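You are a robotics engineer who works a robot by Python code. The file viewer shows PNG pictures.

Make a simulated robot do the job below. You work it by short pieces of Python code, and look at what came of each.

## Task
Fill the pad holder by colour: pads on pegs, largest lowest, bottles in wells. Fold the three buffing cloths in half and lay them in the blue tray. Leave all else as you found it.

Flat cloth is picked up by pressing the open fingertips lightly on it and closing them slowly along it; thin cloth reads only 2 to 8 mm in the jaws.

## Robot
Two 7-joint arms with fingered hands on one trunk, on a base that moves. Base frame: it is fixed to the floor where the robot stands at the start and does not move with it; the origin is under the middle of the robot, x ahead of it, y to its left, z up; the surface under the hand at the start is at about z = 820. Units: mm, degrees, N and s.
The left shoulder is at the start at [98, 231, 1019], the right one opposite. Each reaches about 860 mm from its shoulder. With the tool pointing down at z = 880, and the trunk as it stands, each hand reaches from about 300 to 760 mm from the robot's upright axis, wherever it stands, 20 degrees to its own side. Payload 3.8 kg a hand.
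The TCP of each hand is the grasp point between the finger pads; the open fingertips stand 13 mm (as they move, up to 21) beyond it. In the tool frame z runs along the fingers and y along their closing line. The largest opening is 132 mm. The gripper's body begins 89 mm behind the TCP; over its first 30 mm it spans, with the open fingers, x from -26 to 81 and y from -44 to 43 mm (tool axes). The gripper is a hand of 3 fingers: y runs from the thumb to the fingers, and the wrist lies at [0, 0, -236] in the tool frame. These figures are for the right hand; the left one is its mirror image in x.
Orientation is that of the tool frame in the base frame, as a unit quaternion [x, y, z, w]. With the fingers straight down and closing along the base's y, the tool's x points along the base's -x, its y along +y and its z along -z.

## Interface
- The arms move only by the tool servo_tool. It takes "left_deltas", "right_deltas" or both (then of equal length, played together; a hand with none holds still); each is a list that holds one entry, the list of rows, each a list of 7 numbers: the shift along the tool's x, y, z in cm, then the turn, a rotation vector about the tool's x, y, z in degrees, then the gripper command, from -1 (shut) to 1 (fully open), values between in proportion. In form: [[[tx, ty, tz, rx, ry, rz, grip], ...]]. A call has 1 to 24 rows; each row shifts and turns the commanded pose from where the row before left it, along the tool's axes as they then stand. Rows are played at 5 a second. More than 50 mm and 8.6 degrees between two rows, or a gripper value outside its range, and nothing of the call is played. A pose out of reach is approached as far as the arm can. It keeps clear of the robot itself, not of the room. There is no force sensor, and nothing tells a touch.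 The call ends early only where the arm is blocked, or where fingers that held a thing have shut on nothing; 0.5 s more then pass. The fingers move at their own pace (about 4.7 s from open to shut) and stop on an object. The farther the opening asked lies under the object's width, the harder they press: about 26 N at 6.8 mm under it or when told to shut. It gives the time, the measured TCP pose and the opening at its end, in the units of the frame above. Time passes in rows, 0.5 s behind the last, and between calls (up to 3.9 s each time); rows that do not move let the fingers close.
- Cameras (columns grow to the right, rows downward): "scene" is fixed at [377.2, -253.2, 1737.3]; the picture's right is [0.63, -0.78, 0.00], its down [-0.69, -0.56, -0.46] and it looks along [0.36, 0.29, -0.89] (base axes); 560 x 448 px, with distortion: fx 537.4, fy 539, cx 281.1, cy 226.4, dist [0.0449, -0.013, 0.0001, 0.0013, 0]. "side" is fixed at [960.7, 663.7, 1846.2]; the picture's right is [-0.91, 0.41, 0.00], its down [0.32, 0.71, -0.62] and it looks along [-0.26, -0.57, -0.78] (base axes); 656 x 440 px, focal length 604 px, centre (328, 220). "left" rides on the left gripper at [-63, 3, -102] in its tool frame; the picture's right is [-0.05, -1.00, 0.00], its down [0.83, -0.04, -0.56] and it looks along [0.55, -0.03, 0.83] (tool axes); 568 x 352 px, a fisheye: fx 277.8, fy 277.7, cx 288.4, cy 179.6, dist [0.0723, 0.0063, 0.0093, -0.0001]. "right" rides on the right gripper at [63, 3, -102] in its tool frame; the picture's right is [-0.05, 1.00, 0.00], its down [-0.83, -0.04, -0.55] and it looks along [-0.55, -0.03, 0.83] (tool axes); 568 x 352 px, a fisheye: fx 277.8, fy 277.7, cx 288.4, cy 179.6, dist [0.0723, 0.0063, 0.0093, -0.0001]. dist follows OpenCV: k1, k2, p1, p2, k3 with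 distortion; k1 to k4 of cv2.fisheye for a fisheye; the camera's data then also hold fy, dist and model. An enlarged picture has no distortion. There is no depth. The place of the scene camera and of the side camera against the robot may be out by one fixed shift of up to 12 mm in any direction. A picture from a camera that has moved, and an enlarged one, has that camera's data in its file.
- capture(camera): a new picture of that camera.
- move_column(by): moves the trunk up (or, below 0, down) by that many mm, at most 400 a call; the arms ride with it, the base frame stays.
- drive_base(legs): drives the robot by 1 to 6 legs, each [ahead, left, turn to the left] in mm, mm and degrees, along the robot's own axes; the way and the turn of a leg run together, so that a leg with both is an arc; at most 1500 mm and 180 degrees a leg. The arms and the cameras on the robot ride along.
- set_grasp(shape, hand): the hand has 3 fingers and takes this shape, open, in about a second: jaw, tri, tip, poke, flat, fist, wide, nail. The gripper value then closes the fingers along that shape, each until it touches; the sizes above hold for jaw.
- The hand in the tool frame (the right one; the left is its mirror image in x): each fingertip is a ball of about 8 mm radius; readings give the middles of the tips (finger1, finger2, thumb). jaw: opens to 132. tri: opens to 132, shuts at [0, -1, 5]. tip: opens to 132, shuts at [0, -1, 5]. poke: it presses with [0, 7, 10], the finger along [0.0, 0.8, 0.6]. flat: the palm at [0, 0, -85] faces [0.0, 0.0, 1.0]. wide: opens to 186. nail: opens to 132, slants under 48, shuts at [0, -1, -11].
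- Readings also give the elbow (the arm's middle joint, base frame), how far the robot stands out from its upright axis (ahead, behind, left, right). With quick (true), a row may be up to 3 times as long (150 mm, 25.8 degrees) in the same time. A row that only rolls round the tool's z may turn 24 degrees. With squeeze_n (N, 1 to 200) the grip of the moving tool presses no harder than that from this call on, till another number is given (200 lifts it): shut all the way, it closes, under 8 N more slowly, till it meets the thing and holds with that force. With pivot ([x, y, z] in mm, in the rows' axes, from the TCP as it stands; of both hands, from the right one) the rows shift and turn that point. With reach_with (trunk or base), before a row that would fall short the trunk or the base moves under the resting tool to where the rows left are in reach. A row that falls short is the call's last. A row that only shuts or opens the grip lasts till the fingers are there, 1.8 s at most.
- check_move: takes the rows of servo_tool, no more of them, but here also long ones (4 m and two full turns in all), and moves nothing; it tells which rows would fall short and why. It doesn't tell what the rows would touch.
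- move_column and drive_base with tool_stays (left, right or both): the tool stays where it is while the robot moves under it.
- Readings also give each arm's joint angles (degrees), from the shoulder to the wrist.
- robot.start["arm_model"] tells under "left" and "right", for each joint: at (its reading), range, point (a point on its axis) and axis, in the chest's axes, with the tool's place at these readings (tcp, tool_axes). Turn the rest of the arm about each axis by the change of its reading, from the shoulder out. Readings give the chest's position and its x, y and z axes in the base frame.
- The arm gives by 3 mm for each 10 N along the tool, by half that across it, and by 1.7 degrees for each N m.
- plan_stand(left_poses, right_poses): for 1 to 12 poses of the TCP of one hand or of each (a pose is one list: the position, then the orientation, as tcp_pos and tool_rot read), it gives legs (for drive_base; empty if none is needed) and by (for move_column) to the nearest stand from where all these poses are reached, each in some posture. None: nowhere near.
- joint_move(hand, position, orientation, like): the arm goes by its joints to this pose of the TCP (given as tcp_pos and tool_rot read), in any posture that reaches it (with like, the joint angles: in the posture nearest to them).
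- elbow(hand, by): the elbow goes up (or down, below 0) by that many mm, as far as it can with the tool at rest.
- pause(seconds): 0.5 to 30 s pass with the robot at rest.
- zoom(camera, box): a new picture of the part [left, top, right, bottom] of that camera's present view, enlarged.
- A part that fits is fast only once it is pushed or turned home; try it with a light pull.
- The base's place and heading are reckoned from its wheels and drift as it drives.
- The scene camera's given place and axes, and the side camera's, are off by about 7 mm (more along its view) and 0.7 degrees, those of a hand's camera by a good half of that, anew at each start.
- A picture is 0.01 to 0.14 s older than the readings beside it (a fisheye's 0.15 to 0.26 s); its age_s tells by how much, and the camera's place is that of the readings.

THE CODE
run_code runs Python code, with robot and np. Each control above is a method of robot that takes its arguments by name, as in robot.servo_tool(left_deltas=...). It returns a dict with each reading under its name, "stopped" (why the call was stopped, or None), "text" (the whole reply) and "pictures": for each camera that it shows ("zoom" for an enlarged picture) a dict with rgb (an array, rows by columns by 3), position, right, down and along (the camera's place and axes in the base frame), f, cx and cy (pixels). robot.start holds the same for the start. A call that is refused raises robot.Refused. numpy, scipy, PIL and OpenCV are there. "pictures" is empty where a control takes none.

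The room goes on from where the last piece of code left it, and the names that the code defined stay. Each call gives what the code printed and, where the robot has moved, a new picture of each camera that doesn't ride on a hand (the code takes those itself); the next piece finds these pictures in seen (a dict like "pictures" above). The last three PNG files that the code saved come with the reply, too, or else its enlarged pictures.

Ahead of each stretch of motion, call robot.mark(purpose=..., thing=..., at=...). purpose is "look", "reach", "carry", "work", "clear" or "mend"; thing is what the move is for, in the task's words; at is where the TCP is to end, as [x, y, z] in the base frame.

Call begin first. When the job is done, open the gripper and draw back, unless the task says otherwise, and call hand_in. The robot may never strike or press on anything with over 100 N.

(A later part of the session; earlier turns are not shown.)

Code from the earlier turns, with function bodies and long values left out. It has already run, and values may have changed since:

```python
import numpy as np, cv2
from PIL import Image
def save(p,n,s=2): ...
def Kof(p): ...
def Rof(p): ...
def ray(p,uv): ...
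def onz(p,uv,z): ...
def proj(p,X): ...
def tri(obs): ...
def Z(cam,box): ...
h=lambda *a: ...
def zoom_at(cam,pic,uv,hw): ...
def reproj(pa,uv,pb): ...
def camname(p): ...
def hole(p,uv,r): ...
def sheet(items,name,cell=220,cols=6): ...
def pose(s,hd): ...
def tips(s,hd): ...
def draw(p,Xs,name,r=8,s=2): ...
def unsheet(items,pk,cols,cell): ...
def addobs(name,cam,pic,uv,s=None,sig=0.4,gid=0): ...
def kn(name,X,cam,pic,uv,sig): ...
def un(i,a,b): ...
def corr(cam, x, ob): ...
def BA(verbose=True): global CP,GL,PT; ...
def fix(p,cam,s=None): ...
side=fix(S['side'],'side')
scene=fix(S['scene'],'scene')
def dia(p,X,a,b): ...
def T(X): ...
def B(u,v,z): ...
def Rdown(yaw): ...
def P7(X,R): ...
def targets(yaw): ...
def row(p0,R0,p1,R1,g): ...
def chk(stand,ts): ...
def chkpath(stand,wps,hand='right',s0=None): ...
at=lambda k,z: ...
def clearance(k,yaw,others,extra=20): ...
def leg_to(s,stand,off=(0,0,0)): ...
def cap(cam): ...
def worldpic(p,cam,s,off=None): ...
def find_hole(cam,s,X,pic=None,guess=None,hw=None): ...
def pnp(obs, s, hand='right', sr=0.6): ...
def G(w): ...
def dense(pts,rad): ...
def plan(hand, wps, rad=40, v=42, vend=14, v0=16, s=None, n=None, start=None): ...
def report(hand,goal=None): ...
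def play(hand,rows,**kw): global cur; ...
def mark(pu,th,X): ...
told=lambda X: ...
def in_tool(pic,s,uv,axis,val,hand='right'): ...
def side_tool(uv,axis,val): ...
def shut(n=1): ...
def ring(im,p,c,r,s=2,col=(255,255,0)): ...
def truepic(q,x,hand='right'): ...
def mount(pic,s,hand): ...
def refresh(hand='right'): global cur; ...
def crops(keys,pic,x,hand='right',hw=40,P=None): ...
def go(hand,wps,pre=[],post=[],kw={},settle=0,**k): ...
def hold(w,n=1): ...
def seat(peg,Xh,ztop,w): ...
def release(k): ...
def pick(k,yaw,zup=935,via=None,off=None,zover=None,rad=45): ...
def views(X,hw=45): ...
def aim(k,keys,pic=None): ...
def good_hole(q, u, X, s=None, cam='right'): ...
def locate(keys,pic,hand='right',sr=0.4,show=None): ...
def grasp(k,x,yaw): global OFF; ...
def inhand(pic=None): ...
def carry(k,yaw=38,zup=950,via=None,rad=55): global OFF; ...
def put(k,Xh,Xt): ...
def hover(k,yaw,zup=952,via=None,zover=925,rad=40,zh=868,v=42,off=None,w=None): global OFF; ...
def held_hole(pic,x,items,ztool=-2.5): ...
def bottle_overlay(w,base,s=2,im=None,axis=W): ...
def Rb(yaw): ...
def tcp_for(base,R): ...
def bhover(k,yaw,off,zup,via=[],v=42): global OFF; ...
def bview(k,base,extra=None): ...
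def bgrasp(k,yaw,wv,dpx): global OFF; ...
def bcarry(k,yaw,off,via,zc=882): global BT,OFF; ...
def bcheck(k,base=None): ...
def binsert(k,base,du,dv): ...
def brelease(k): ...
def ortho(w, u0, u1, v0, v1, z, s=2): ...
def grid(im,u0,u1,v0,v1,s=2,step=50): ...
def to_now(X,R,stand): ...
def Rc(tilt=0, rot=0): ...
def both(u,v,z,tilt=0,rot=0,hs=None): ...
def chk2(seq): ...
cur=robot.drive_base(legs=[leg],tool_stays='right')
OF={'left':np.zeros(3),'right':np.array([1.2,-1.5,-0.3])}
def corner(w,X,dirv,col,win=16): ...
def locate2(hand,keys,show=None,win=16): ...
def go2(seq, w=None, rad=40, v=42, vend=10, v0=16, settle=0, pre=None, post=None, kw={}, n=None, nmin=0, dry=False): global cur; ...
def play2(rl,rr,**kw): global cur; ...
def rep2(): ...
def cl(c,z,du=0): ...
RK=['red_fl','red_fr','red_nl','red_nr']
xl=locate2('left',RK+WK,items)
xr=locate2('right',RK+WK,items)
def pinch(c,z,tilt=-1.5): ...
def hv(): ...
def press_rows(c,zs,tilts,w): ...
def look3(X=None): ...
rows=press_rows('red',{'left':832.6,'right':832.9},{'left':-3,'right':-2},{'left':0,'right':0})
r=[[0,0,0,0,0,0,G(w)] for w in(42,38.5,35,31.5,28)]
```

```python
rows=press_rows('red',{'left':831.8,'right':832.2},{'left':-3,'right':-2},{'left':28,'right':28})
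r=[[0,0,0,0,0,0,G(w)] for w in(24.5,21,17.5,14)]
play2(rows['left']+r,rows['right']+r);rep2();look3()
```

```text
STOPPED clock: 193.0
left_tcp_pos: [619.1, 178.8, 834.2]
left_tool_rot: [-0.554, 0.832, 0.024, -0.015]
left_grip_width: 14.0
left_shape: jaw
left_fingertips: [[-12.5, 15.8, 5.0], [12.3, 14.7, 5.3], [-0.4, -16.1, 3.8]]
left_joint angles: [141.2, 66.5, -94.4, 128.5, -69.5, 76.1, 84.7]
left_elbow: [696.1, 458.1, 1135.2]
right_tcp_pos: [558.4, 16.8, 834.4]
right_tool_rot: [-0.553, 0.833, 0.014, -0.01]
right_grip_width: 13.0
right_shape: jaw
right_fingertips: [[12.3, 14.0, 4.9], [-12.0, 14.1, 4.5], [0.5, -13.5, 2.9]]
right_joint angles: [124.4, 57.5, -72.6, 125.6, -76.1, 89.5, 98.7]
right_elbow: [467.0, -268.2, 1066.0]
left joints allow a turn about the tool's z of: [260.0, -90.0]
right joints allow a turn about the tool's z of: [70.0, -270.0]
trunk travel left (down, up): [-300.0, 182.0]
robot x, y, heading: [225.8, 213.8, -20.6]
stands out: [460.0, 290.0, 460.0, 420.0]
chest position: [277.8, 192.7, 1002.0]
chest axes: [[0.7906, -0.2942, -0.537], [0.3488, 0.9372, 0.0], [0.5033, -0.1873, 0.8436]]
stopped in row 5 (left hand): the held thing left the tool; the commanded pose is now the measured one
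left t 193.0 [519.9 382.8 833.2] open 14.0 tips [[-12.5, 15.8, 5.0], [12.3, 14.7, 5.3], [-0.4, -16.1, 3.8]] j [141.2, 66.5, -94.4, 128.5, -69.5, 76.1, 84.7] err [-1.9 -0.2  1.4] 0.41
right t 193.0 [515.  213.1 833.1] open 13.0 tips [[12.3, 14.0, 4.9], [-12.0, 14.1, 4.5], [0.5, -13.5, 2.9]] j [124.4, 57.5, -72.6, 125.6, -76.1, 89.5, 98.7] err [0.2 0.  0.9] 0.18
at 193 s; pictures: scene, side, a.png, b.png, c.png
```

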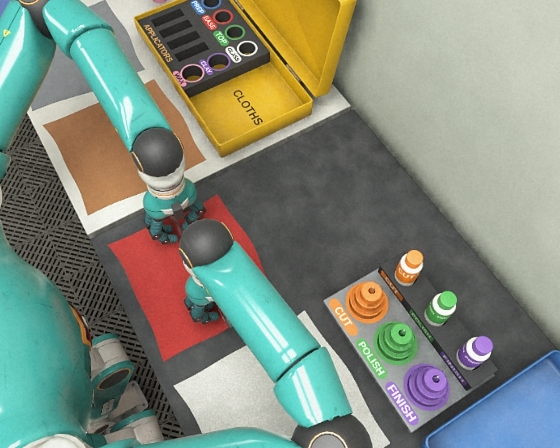

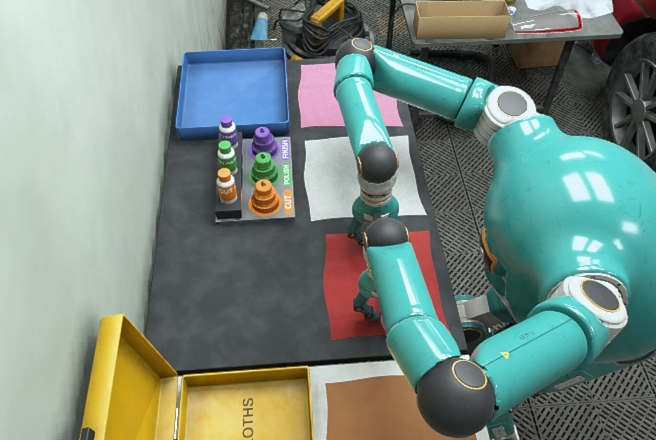

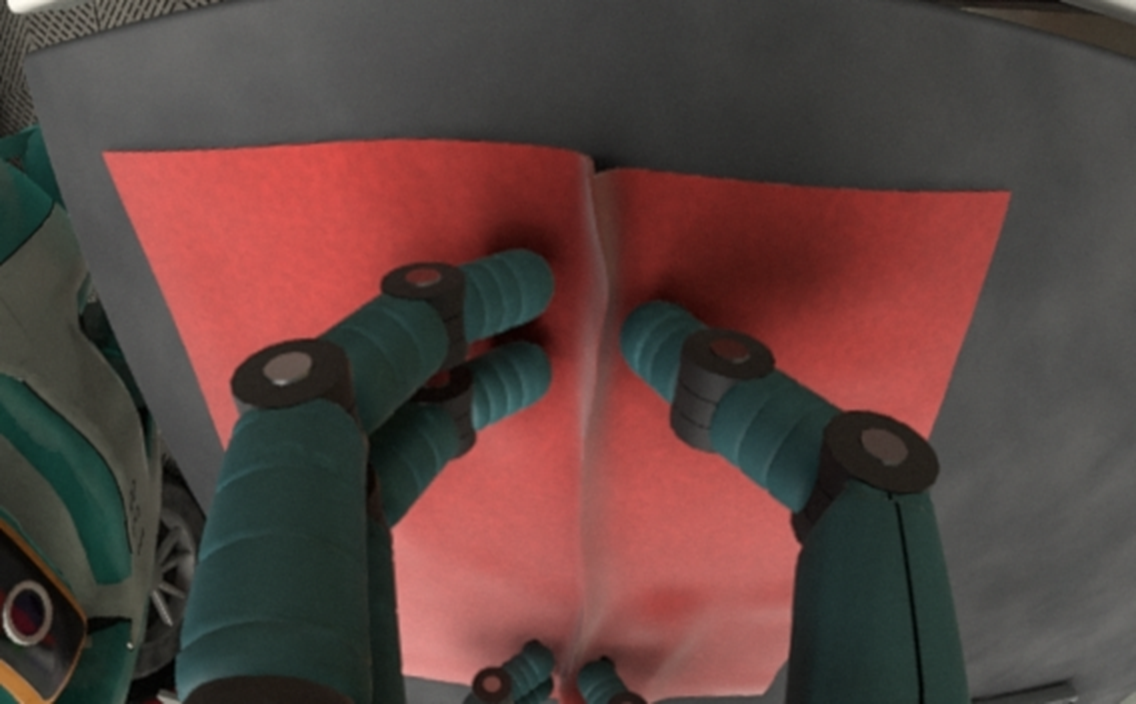

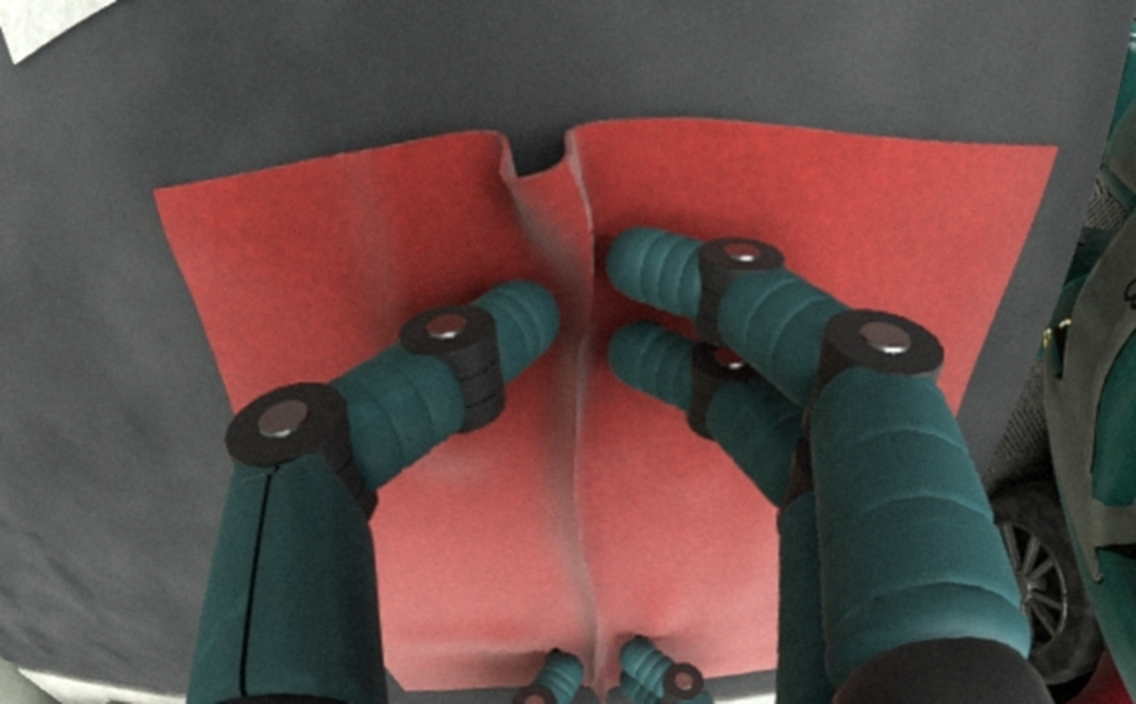

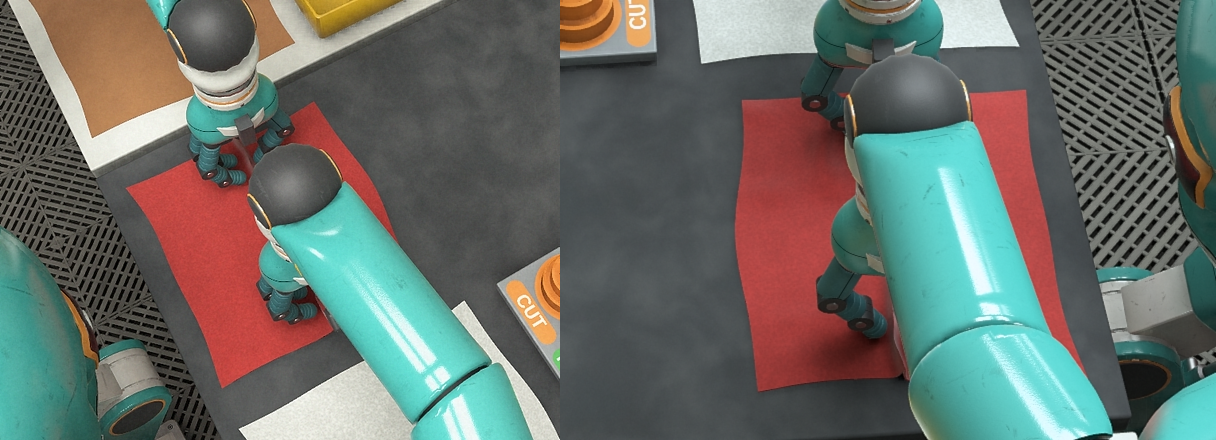

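```python
CMD={h_:pose(cur,h_) for h_ in('left','right')};GR={'left':G(14),'right':G(14)}
wl=truepic(cap('left'),xl,'left');wr=truepic(cap('right'),xr,'right')
def hh_(a,b): return np.array([a/2-0.5,b/2-0.5])
print('nl',T(onz(wl,hh_(103,152),819)),'fl',T(onz(wl,hh_(1011,192),819)),'fr',T(onz(wr,hh_(154,189),819)),'nr',T(onz(wr,hh_(1057,147),819)))
print('ridge feet left',T(onz(wl,[hh_(585,154),hh_(612,168)],820)),'right',T(onz(wr,[hh_(497,131),hh_(572,127)],820)))
for k in RK: print(k,T(PT[k]))
q=Z('right',[200,40,380,220]);save(q,'a.png');q=Z('left',[200,40,380,220]);save(q,'b.png')
save(zoom_at('side',cap('side'),proj(side,B(520,410,830)),28),'c.png')
```

```text
nl [391.5 429.  819. ] fl [621.9 421.5 819. ] fr [613.  170.2 819. ] nr [391.5 177.4 819. ]
ridge feet left [[518.3 421.2 820. ]
 [524.1 418.3 820. ]] right [[528.7 171.4 820. ]
 [513.5 172.2 820. ]]
red_fl [647.4 417.7 819. ]
red_fr [636.7 167.1 819. ]
red_nl [394.  431.1 818.9]
red_nr [383.3 180.4 818.9]
at 193 s; pictures: a.png, b.png, c.png
```

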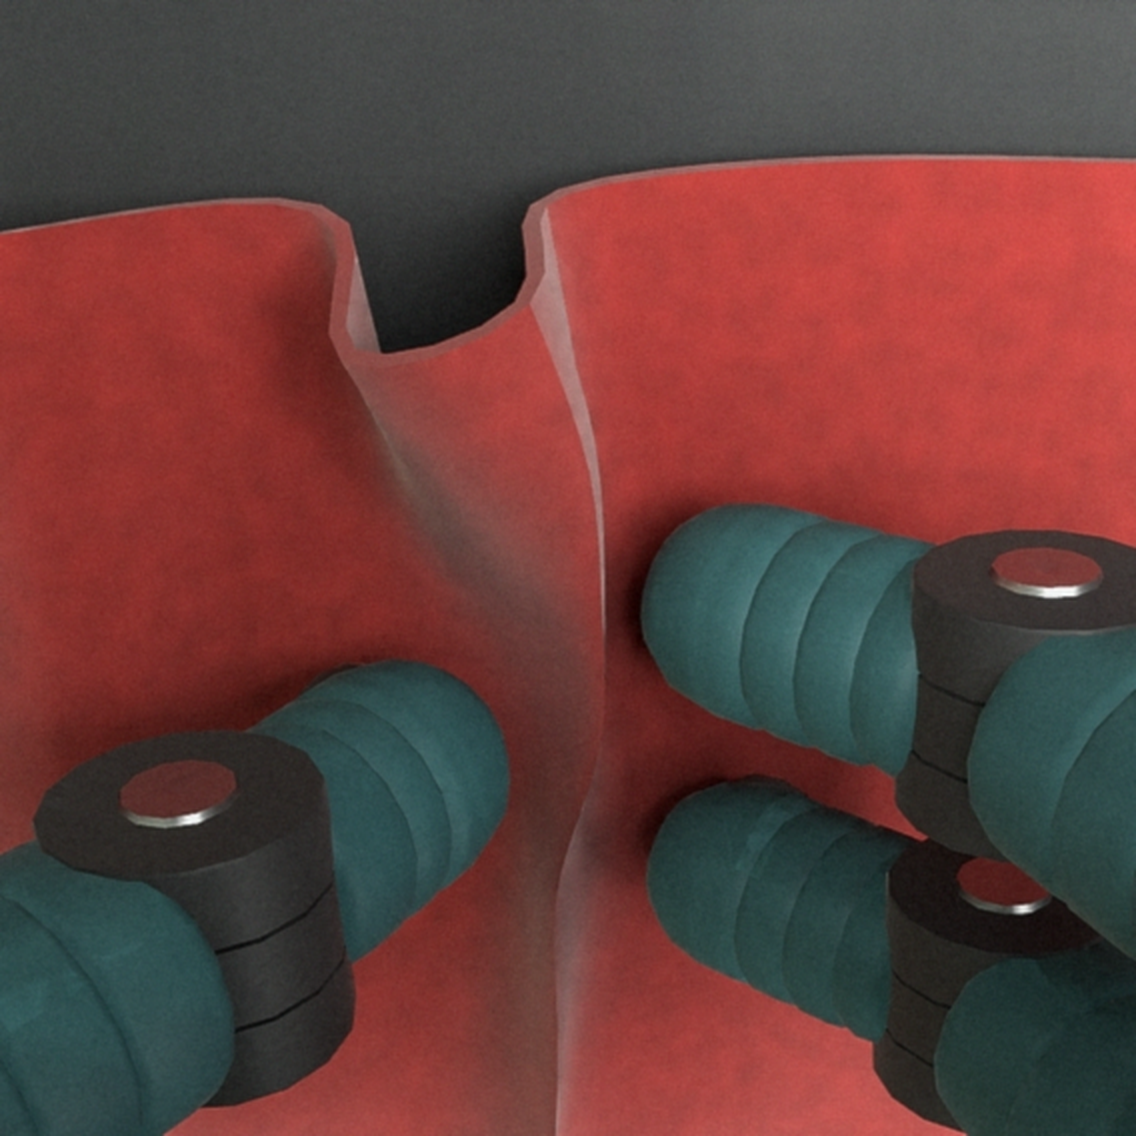

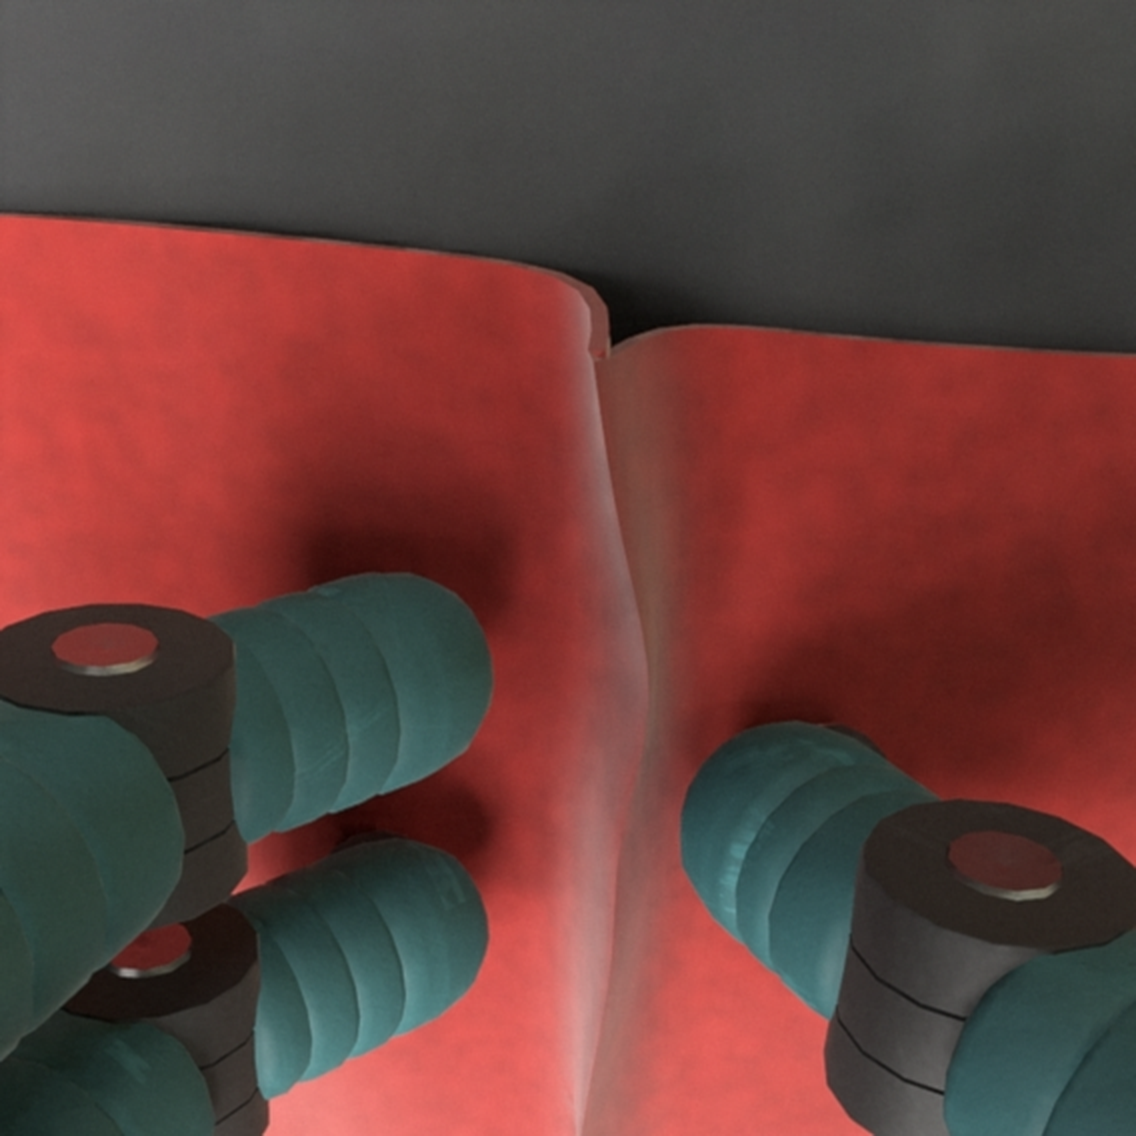

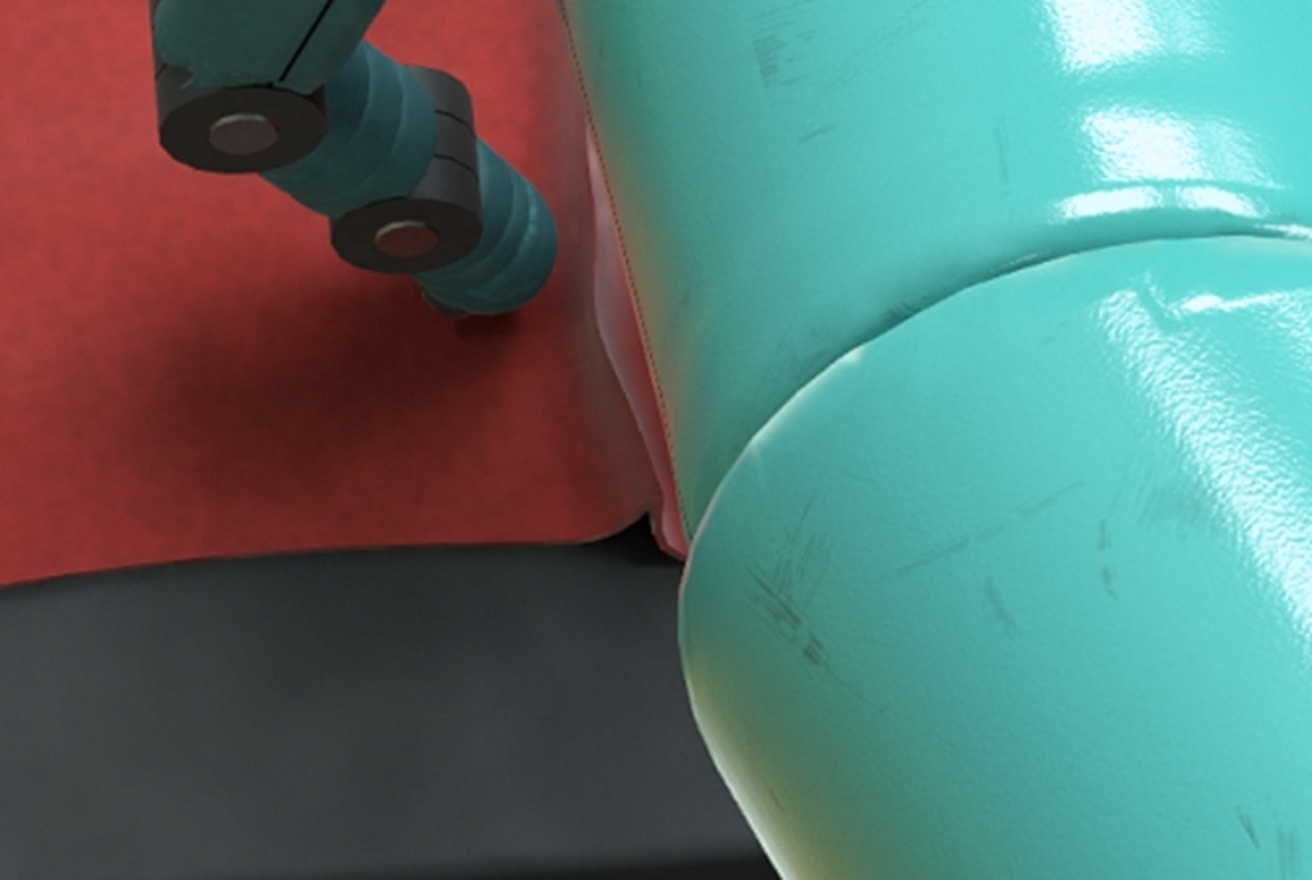

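```python
mark('mend','red buffing cloth',B(505,213,832))
TILT={'left':-2.1,'right':-1.2}
def hp(hand,u,v,z,tilt=None,rot=0): return (B(u,v,z)-OF[hand],Rc(TILT[hand] if tilt is None else tilt,rot))
def steps(goals,ws):
    # goals: hand -> list of poses ; ws: hand -> list of openings
    rows={}
    for h_ in goals:
        rows[h_]=[]
        for g1,w in zip(goals[h_],ws[h_]): rows[h_].append([float(a) for a in row(*CMD[h_],*g1,G(w))]);CMD[h_]=g1
    play2(rows['left'],rows['right'])
    if cur['stopped']:
        for h_ in goals: CMD[h_]=pose(cur,h_)
    rep2()
gl=[hp('left',u,383,836.5,rot=-2.4) for u in(520,518,515.5,513,510.5,510.5)];gr=[hp('right',u,213,836.5,rot=-2.4) for u in(515,513.5,511.5,509,507,507)]
steps({'left':gl,'right':gr},{'left':[14,20,26,32,37,37],'right':[14,19,24,29,33,33]})
def cloth_now(col,keys,win=30,guess=None):
    out={}
    for k in keys:
        c=k.split('_')[1];hd='left' if c[1]=='l' else 'right';pic=cap(hd);X=guess[k] if guess else PT[k];xx=XH[hd]
        w=truepic(pic,xx,hd);u,Xc,con,fr=corner(w,X,(1 if c[0]=='f' else -1,1 if c[1]=='l' else -1),col,win);out[k]=Xc
    for hd,s_ in(('left','l'),('right','r')):
        tp=T(tips(cur,hd)+OF[hd]);f_=T(out[col+'_f'+s_]);n_=T(out[col+'_n'+s_])
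        print(hd,'far corner',f_,'near corner',n_,'thumb to far',round(f_[0]-tp[2,0],1),'fingers to near',round(tp[:2,0].mean()-n_[0],1))
    return out
XH={'left':xl,'right':xr}
cn=cloth_now('red',RK,guess={'red_nl':B(391,429,819),'red_fl':B(622,421,819),'red_fr':B(613,170,819),'red_nr':B(391,177,819)})
look3()
```

```text
left t 194.5 [512.5 382.5 835.2] open 35.6 tips [[-12.5, 26.4, 4.6], [11.6, 25.9, 4.5], [-0.5, -27.5, 3.5]] j [141.8, 67.0, -93.9, 130.9, -70.3, 75.8, 86.6] err [ 2.  -0.5 -1.3] 0.26
right t 194.5 [507.9 212.8 835. ] open 32.0 tips [[12.2, 24.0, 4.8], [-12.4, 24.0, 5.3], [0.2, -26.4, 4.1]] j [124.8, 57.7, -72.2, 127.6, -76.2, 89.3, 100.6] err [ 0.9 -0.2 -1.5] 0.22
left far corner [624.1 420.4 819. ] near corner [391.3 428.1 819. ] thumb to far 84.2 fingers to near 95.0
right far corner [612.6 170.7 819. ] near corner [390.7 177.7 819. ] thumb to far 78.4 fingers to near 93.2
at 194 s; pictures: scene, side, a.png, b.png, c.png
```

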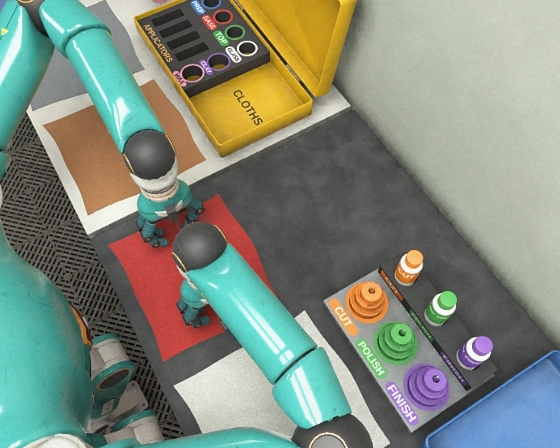

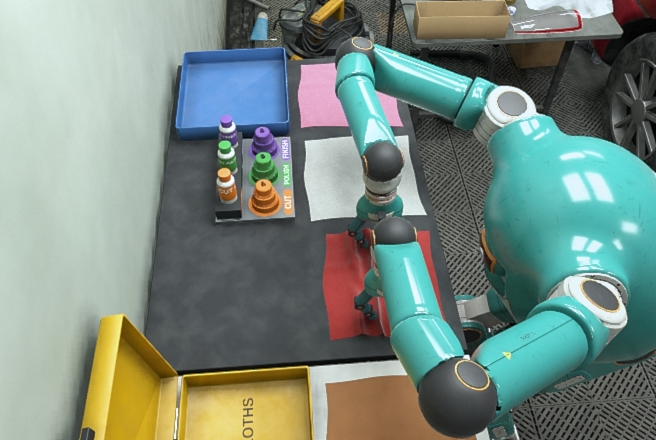

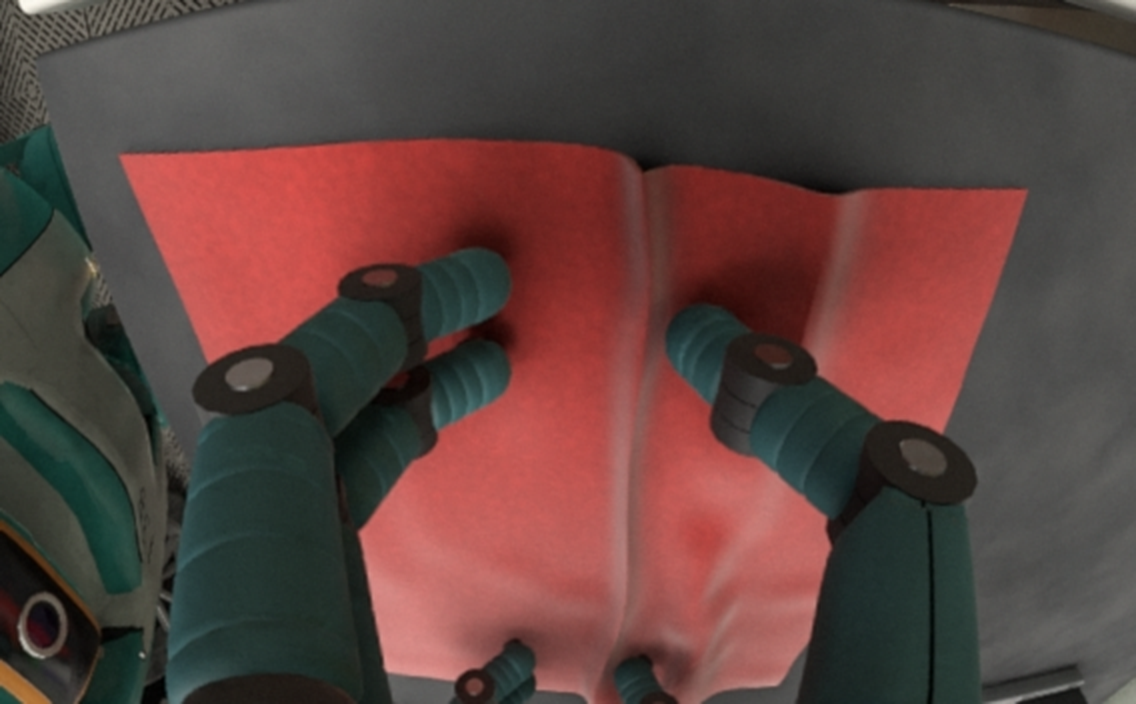

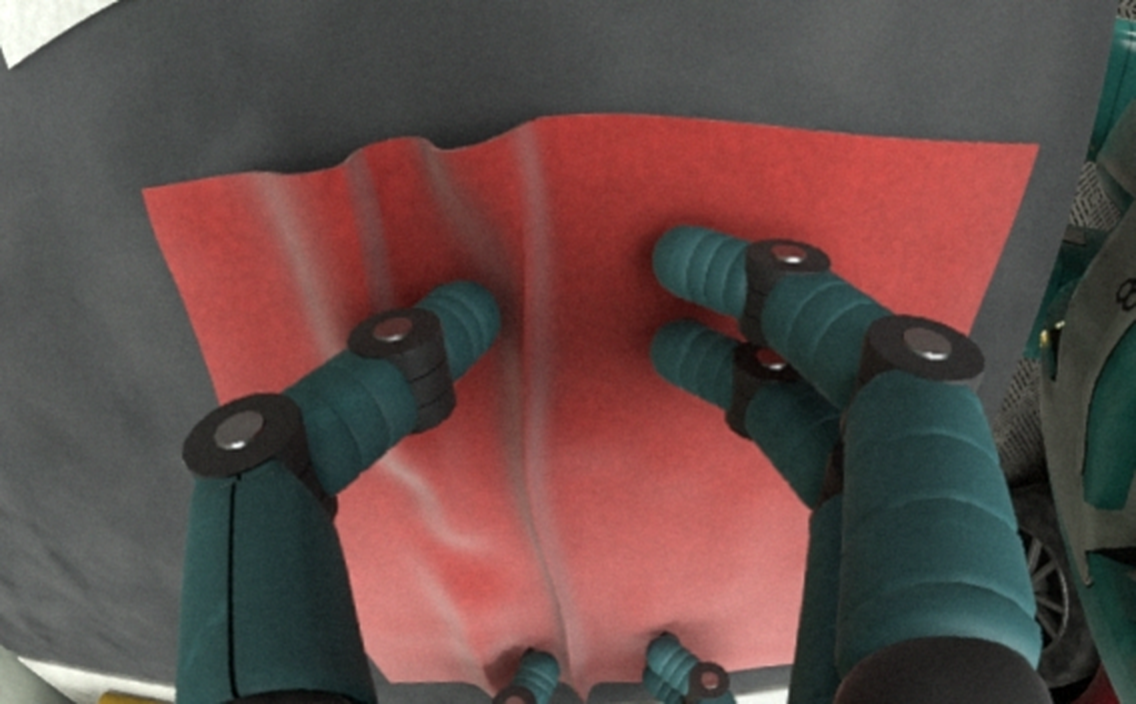

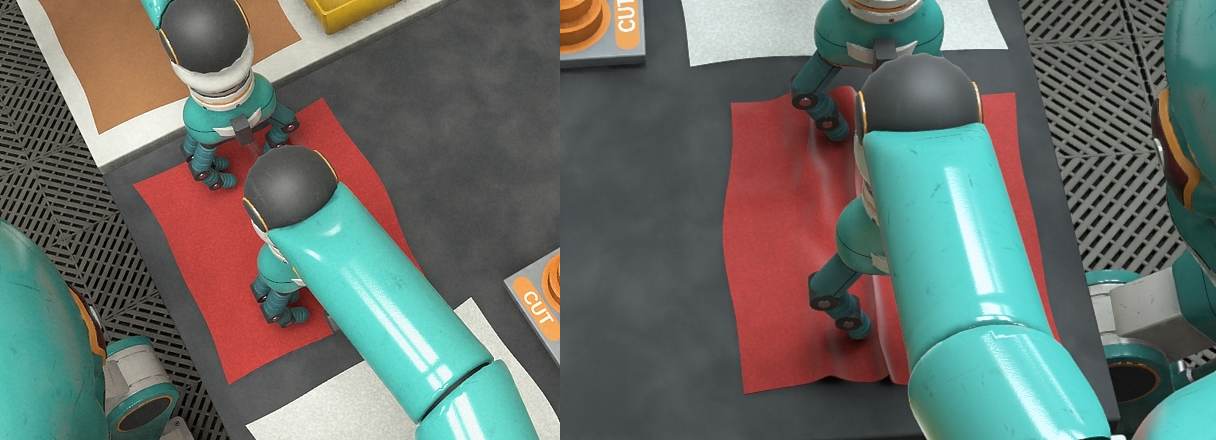

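```python
def creep(pos,z,w0,wend=12,step=3.6,rot=0,tries=6):
    # press both hands at pos[hand]=(u,v) and close stepwise; a stop takes the press off, so press again and go on
    for t in range(tries):
        wn={h_:(w0[h_] if t==0 else cur[h_+'_grip_width']+0.8) for h_ in pos}
        n=int(np.ceil((max(wn.values())-wend)/step-0.3))
        if n<=0: return
        goals={h_:[hp(h_,*pos[h_],z,rot=rot)]*(n+1) for h_ in pos}
        ws={h_:[wn[h_]]+[max(wend,wn[h_]-step*(i+1)) if wn[h_]-step*(i+1)>wend+2 else wend for i in range(n)] for h_ in pos}
        steps(goals,ws)
        if not cur['stopped']: return
def play2(rl,rr,**kw):
    global cur
    for i in range(0,len(rl),24):
        cur=robot.servo_tool(left_deltas=[rl[i:i+24]],right_deltas=[rr[i:i+24]],**kw)
        if cur['stopped']: print('STOPPED',cur['stopped']);break
    GR['left']=rl[-1][6];GR['right']=rr[-1][6]
mark('work','red buffing cloth',B(508,213,832))
creep({'left':(510.5,383),'right':(507,213)},830.8,{'left':37,'right':33},rot=-2.4,tries=3)
cn=cloth_now('red',RK,guess=cn);look3()
```

```text
left t 198.6 [512.  382.6 830.1] open 6.8 tips [[-12.4, 7.8, 2.6], [11.9, 8.1, 3.9], [-0.3, -6.7, 0.8]] j [141.2, 66.8, -94.2, 131.2, -71.1, 75.3, 86.9] err [ 1.5 -0.4 -0.7] 0.26
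right t 198.6 [507.3 213.3 831.6] open 10.8 tips [[11.7, 10.1, 4.6], [-12.1, 10.6, 4.4], [0.2, -9.1, 2.3]] j [124.4, 57.6, -72.4, 127.8, -76.7, 89.0, 100.6] err [0.3 0.3 0.8] 0.41
left far corner [606.7 426.7 819. ] near corner [388.4 426.8 819. ] thumb to far 88.0 fingers to near 115.5
right far corner [616.5 177.6 819. ] near corner [390.2 177.2 819. ] thumb to far 100.2 fingers to near 106.7
at 199 s; pictures: scene, side, a.png, b.png, c.png
```

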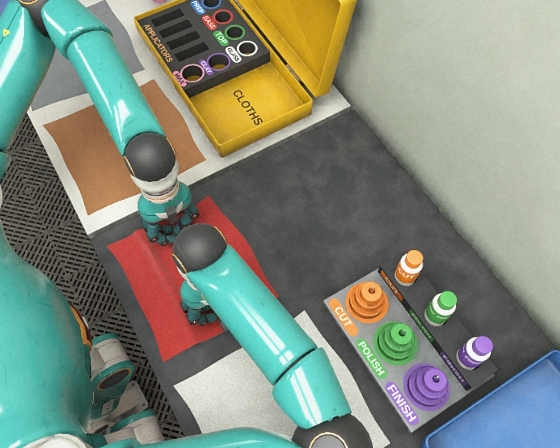

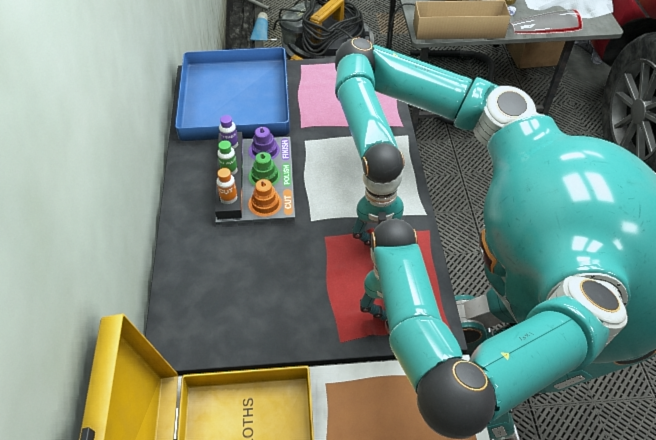

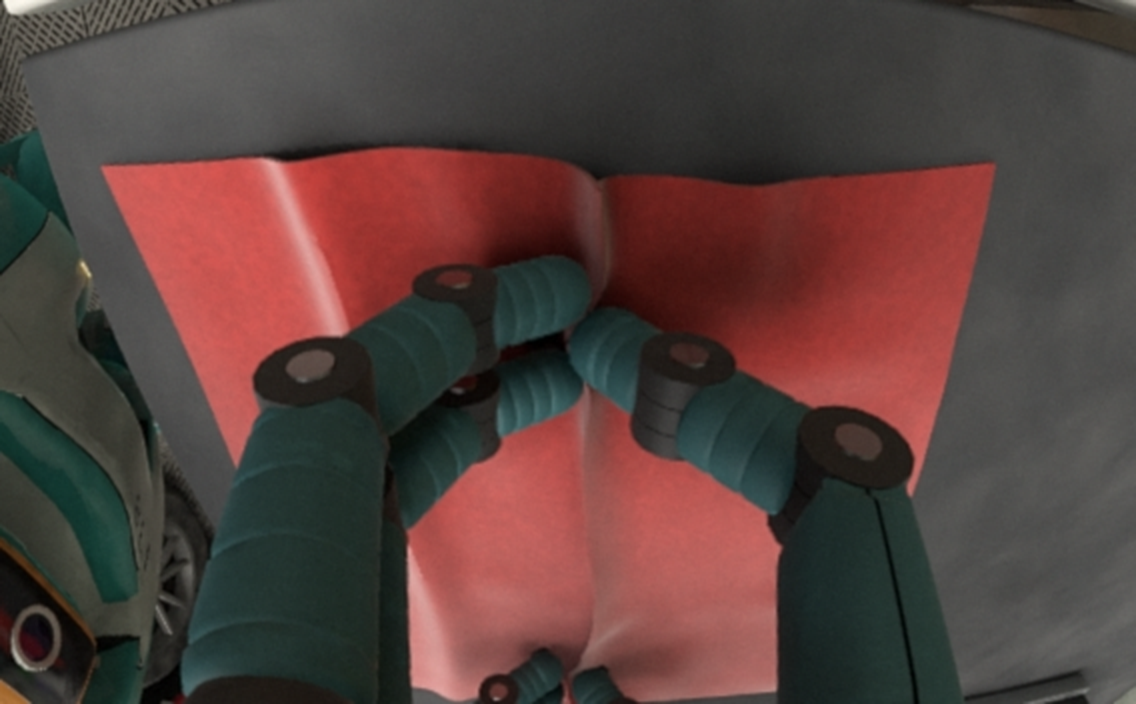

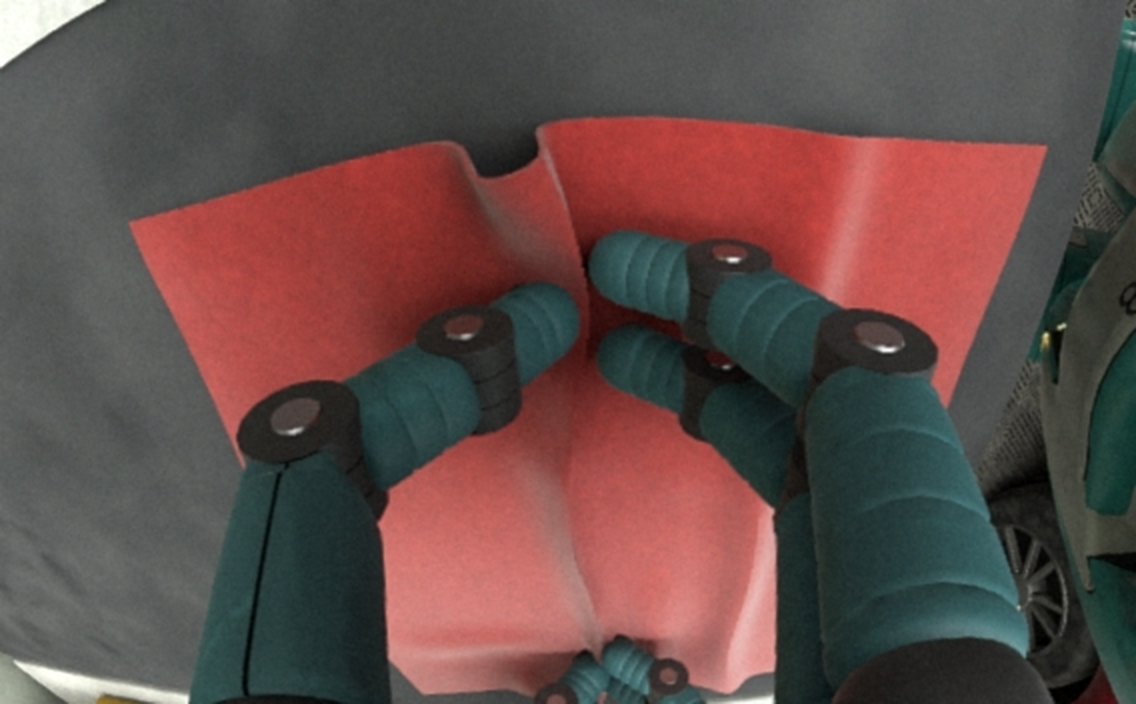

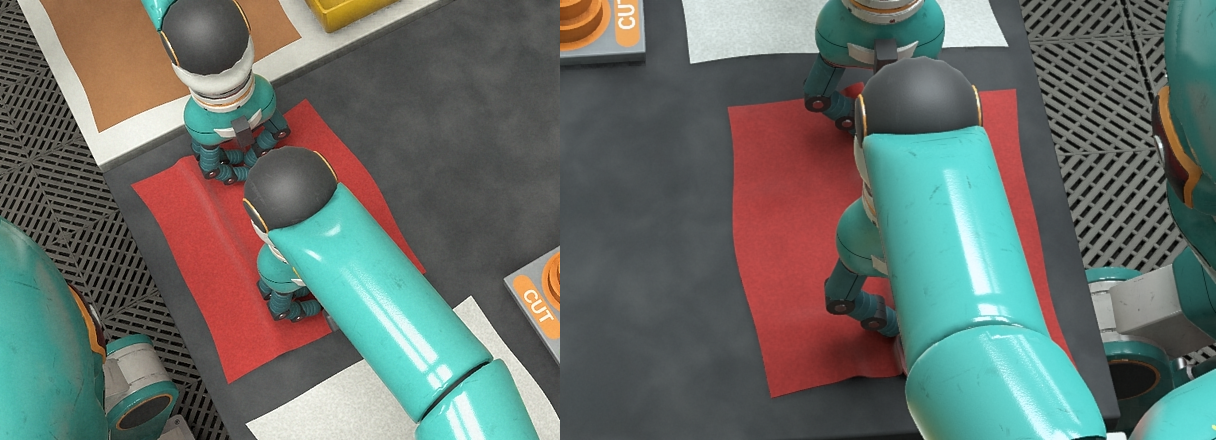

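```python
q=Z('left',[210,60,390,240]);save(q,'a.png')
q=Z('right',[230,260,370,352]);save(q,'b.png')
a=zoom_at('side',cap('side'),proj(side,B(512,410,830)),24)['rgb'];b=zoom_at('scene',cap('scene'),proj(scene,B(505,395,830)),30)['rgb']
Image.fromarray(np.hstack([a[:440],b[:440]])).save('c.png')
```

```text
at 199 s; pictures: a.png, b.png, c.png
```

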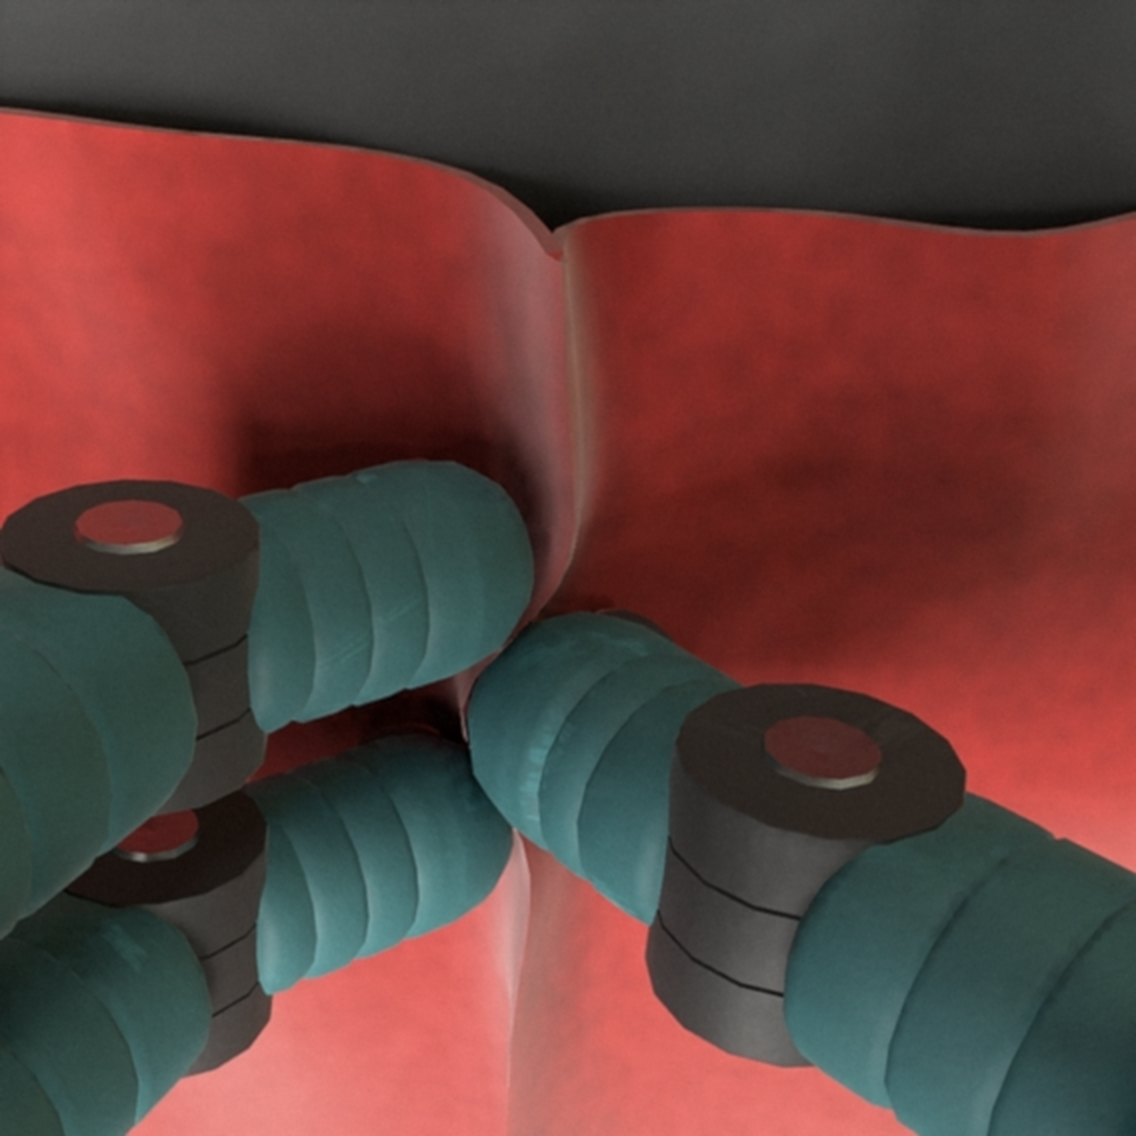

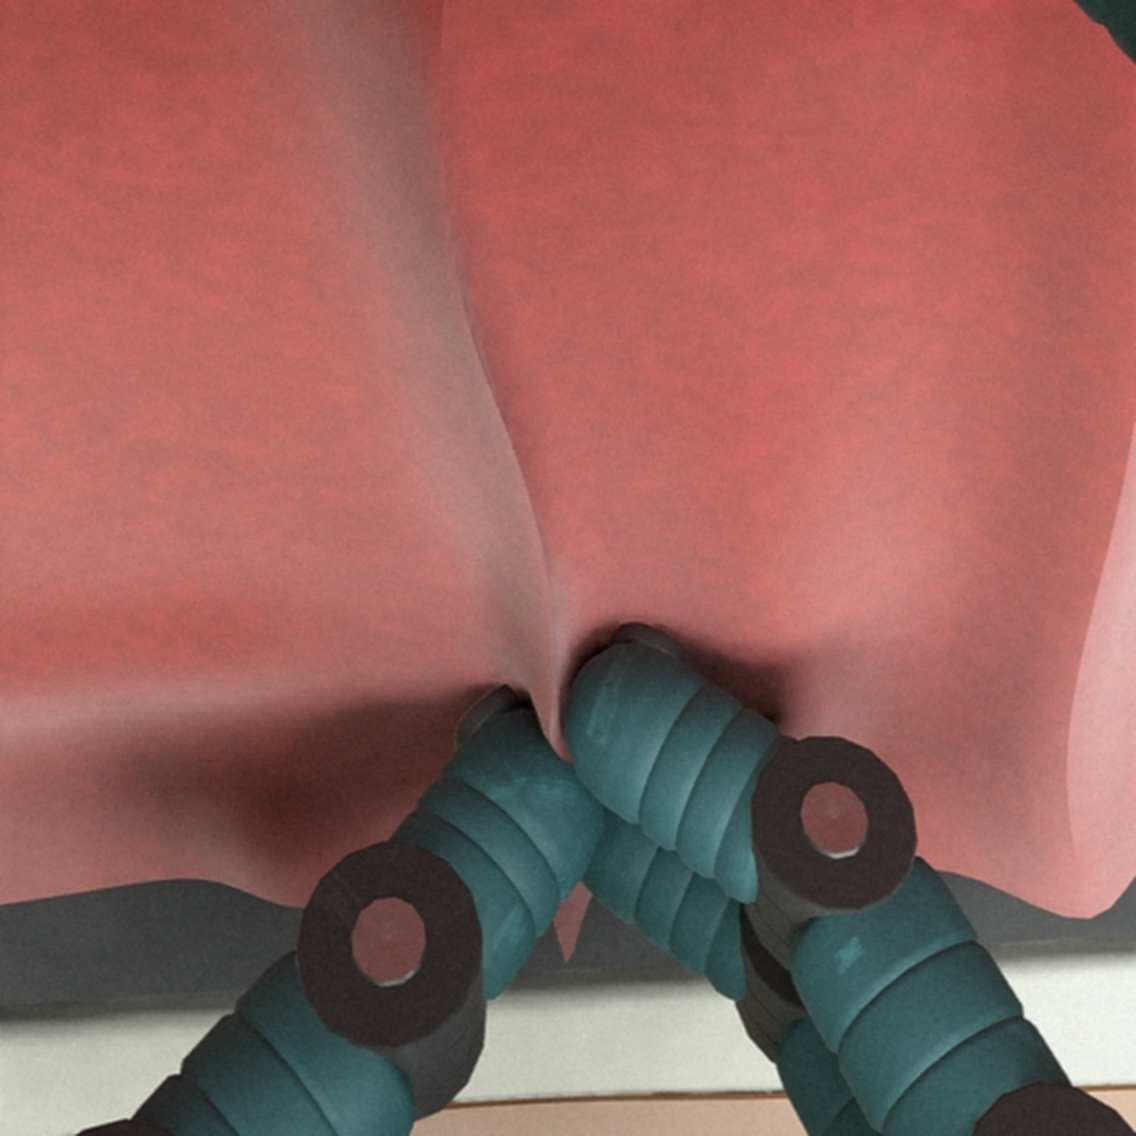

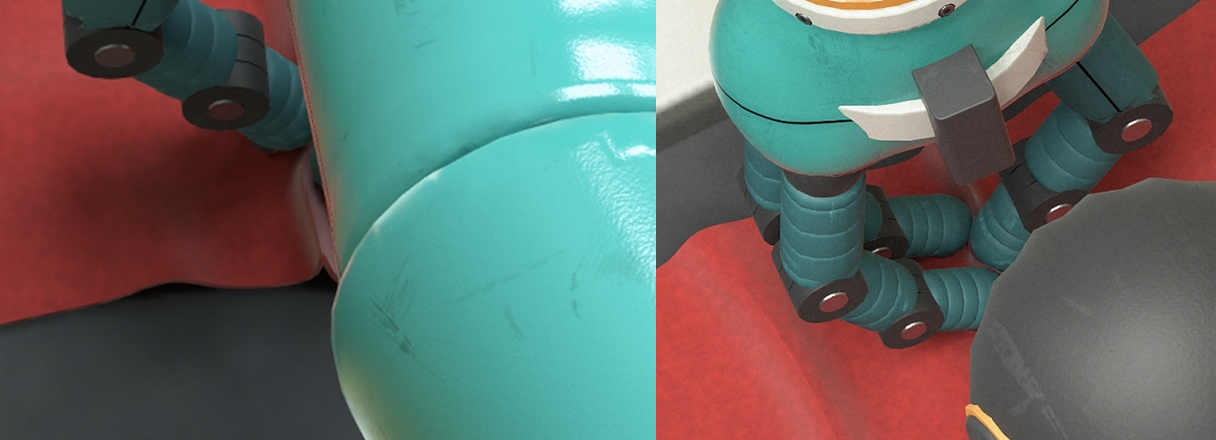

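```python
mark('mend','red buffing cloth',B(510,383,832))
def step1(hand,goals,ws,**kw):
    rows=[]
    for g1,w in zip(goals,ws): rows.append([float(a) for a in row(*CMD[hand],*g1,G(w))]);CMD[hand]=g1
    global cur
    cur=robot.servo_tool(**{hand+'_deltas':[rows]},**kw);GR[hand]=rows[-1][6]
    if cur['stopped']:
        print('STOPPED',cur['stopped'])
        for h_ in CMD: CMD[h_]=pose(cur,h_)
    rep2()
uth=524.
tu=lambda w:uth-(w+17)/2
step1('left',[hp('left',510,383,833,-1,-2.4),hp('left',tu(20),383,836,1,-2.4),hp('left',tu(26),383,837,2,-2.4),hp('left',tu(32),383,837,2,-2.4),hp('left',tu(32),383,832.2,2,-2.4),hp('left',tu(32),383,832.2,2,-2.4)],[16,20,26,32,32,32])
cn=cloth_now('red',RK,guess=cn)
ws=[28.4,24.8,21.2]
step1('left',[hp('left',tu(w),383,832.0,2,-2.4) for w in ws for _ in(0,1)],[w for w in ws for _ in(0,1)])
cn=cloth_now('red',RK,guess=cn);look3()
```

```text
left t 200.0 [501.4 382.9 832.9] open 31.7 tips [[-12.0, 22.7, 5.2], [11.9, 23.7, 5.1], [0.2, -24.4, 3.7]] j [142.6, 67.3, -93.7, 136.2, -74.6, 74.5, 92.4] err [ 1.9 -0.1  0.7] 0.27
right t 200.0 [507.7 213.3 832.1] open 8.6 tips [[12.2, 11.0, 4.2], [-12.1, 10.6, 4.4], [-0.6, -8.3, 3.1]] j [124.4, 57.6, -72.4, 127.8, -76.7, 89.1, 100.7] err [0.7 0.3 1.3] 0.35
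left far corner [606.4 427.  819. ] near corner [389.1 427.1 819. ] thumb to far 80.5 fingers to near 89.3
right far corner [616.2 177.5 819. ] near corner [390.4 177.1 819. ] thumb to far 100.3 fingers to near 106.4
left t 201.7 [504.5 382.8 833. ] open 22.0 tips [[-11.9, 22.3, 5.3], [12.1, 17.8, 4.9], [-0.3, -18.9, 3.6]] j [142.4, 67.3, -93.7, 135.2, -74.2, 74.8, 91.5] err [-0.4 -0.2  1. ] 0.52
right t 201.7 [507.4 213.3 832.1] open 8.6 tips [[12.2, 11.0, 4.2], [-12.1, 10.6, 4.4], [-0.6, -8.3, 3.1]] j [124.4, 57.6, -72.4, 127.8, -76.7, 89.1, 100.7] err [0.4 0.3 1.3] 0.22
left far corner [606.7 427.  819. ] near corner [388.5 427.1 819. ] thumb to far 83.2 fingers to near 96.1
right far corner [616.2 177.6 819. ] near corner [390.4 177.3 819. ] thumb to far 100.6 fingers to near 106.2
at 202 s; pictures: scene, side, a.png, b.png, c.png
```

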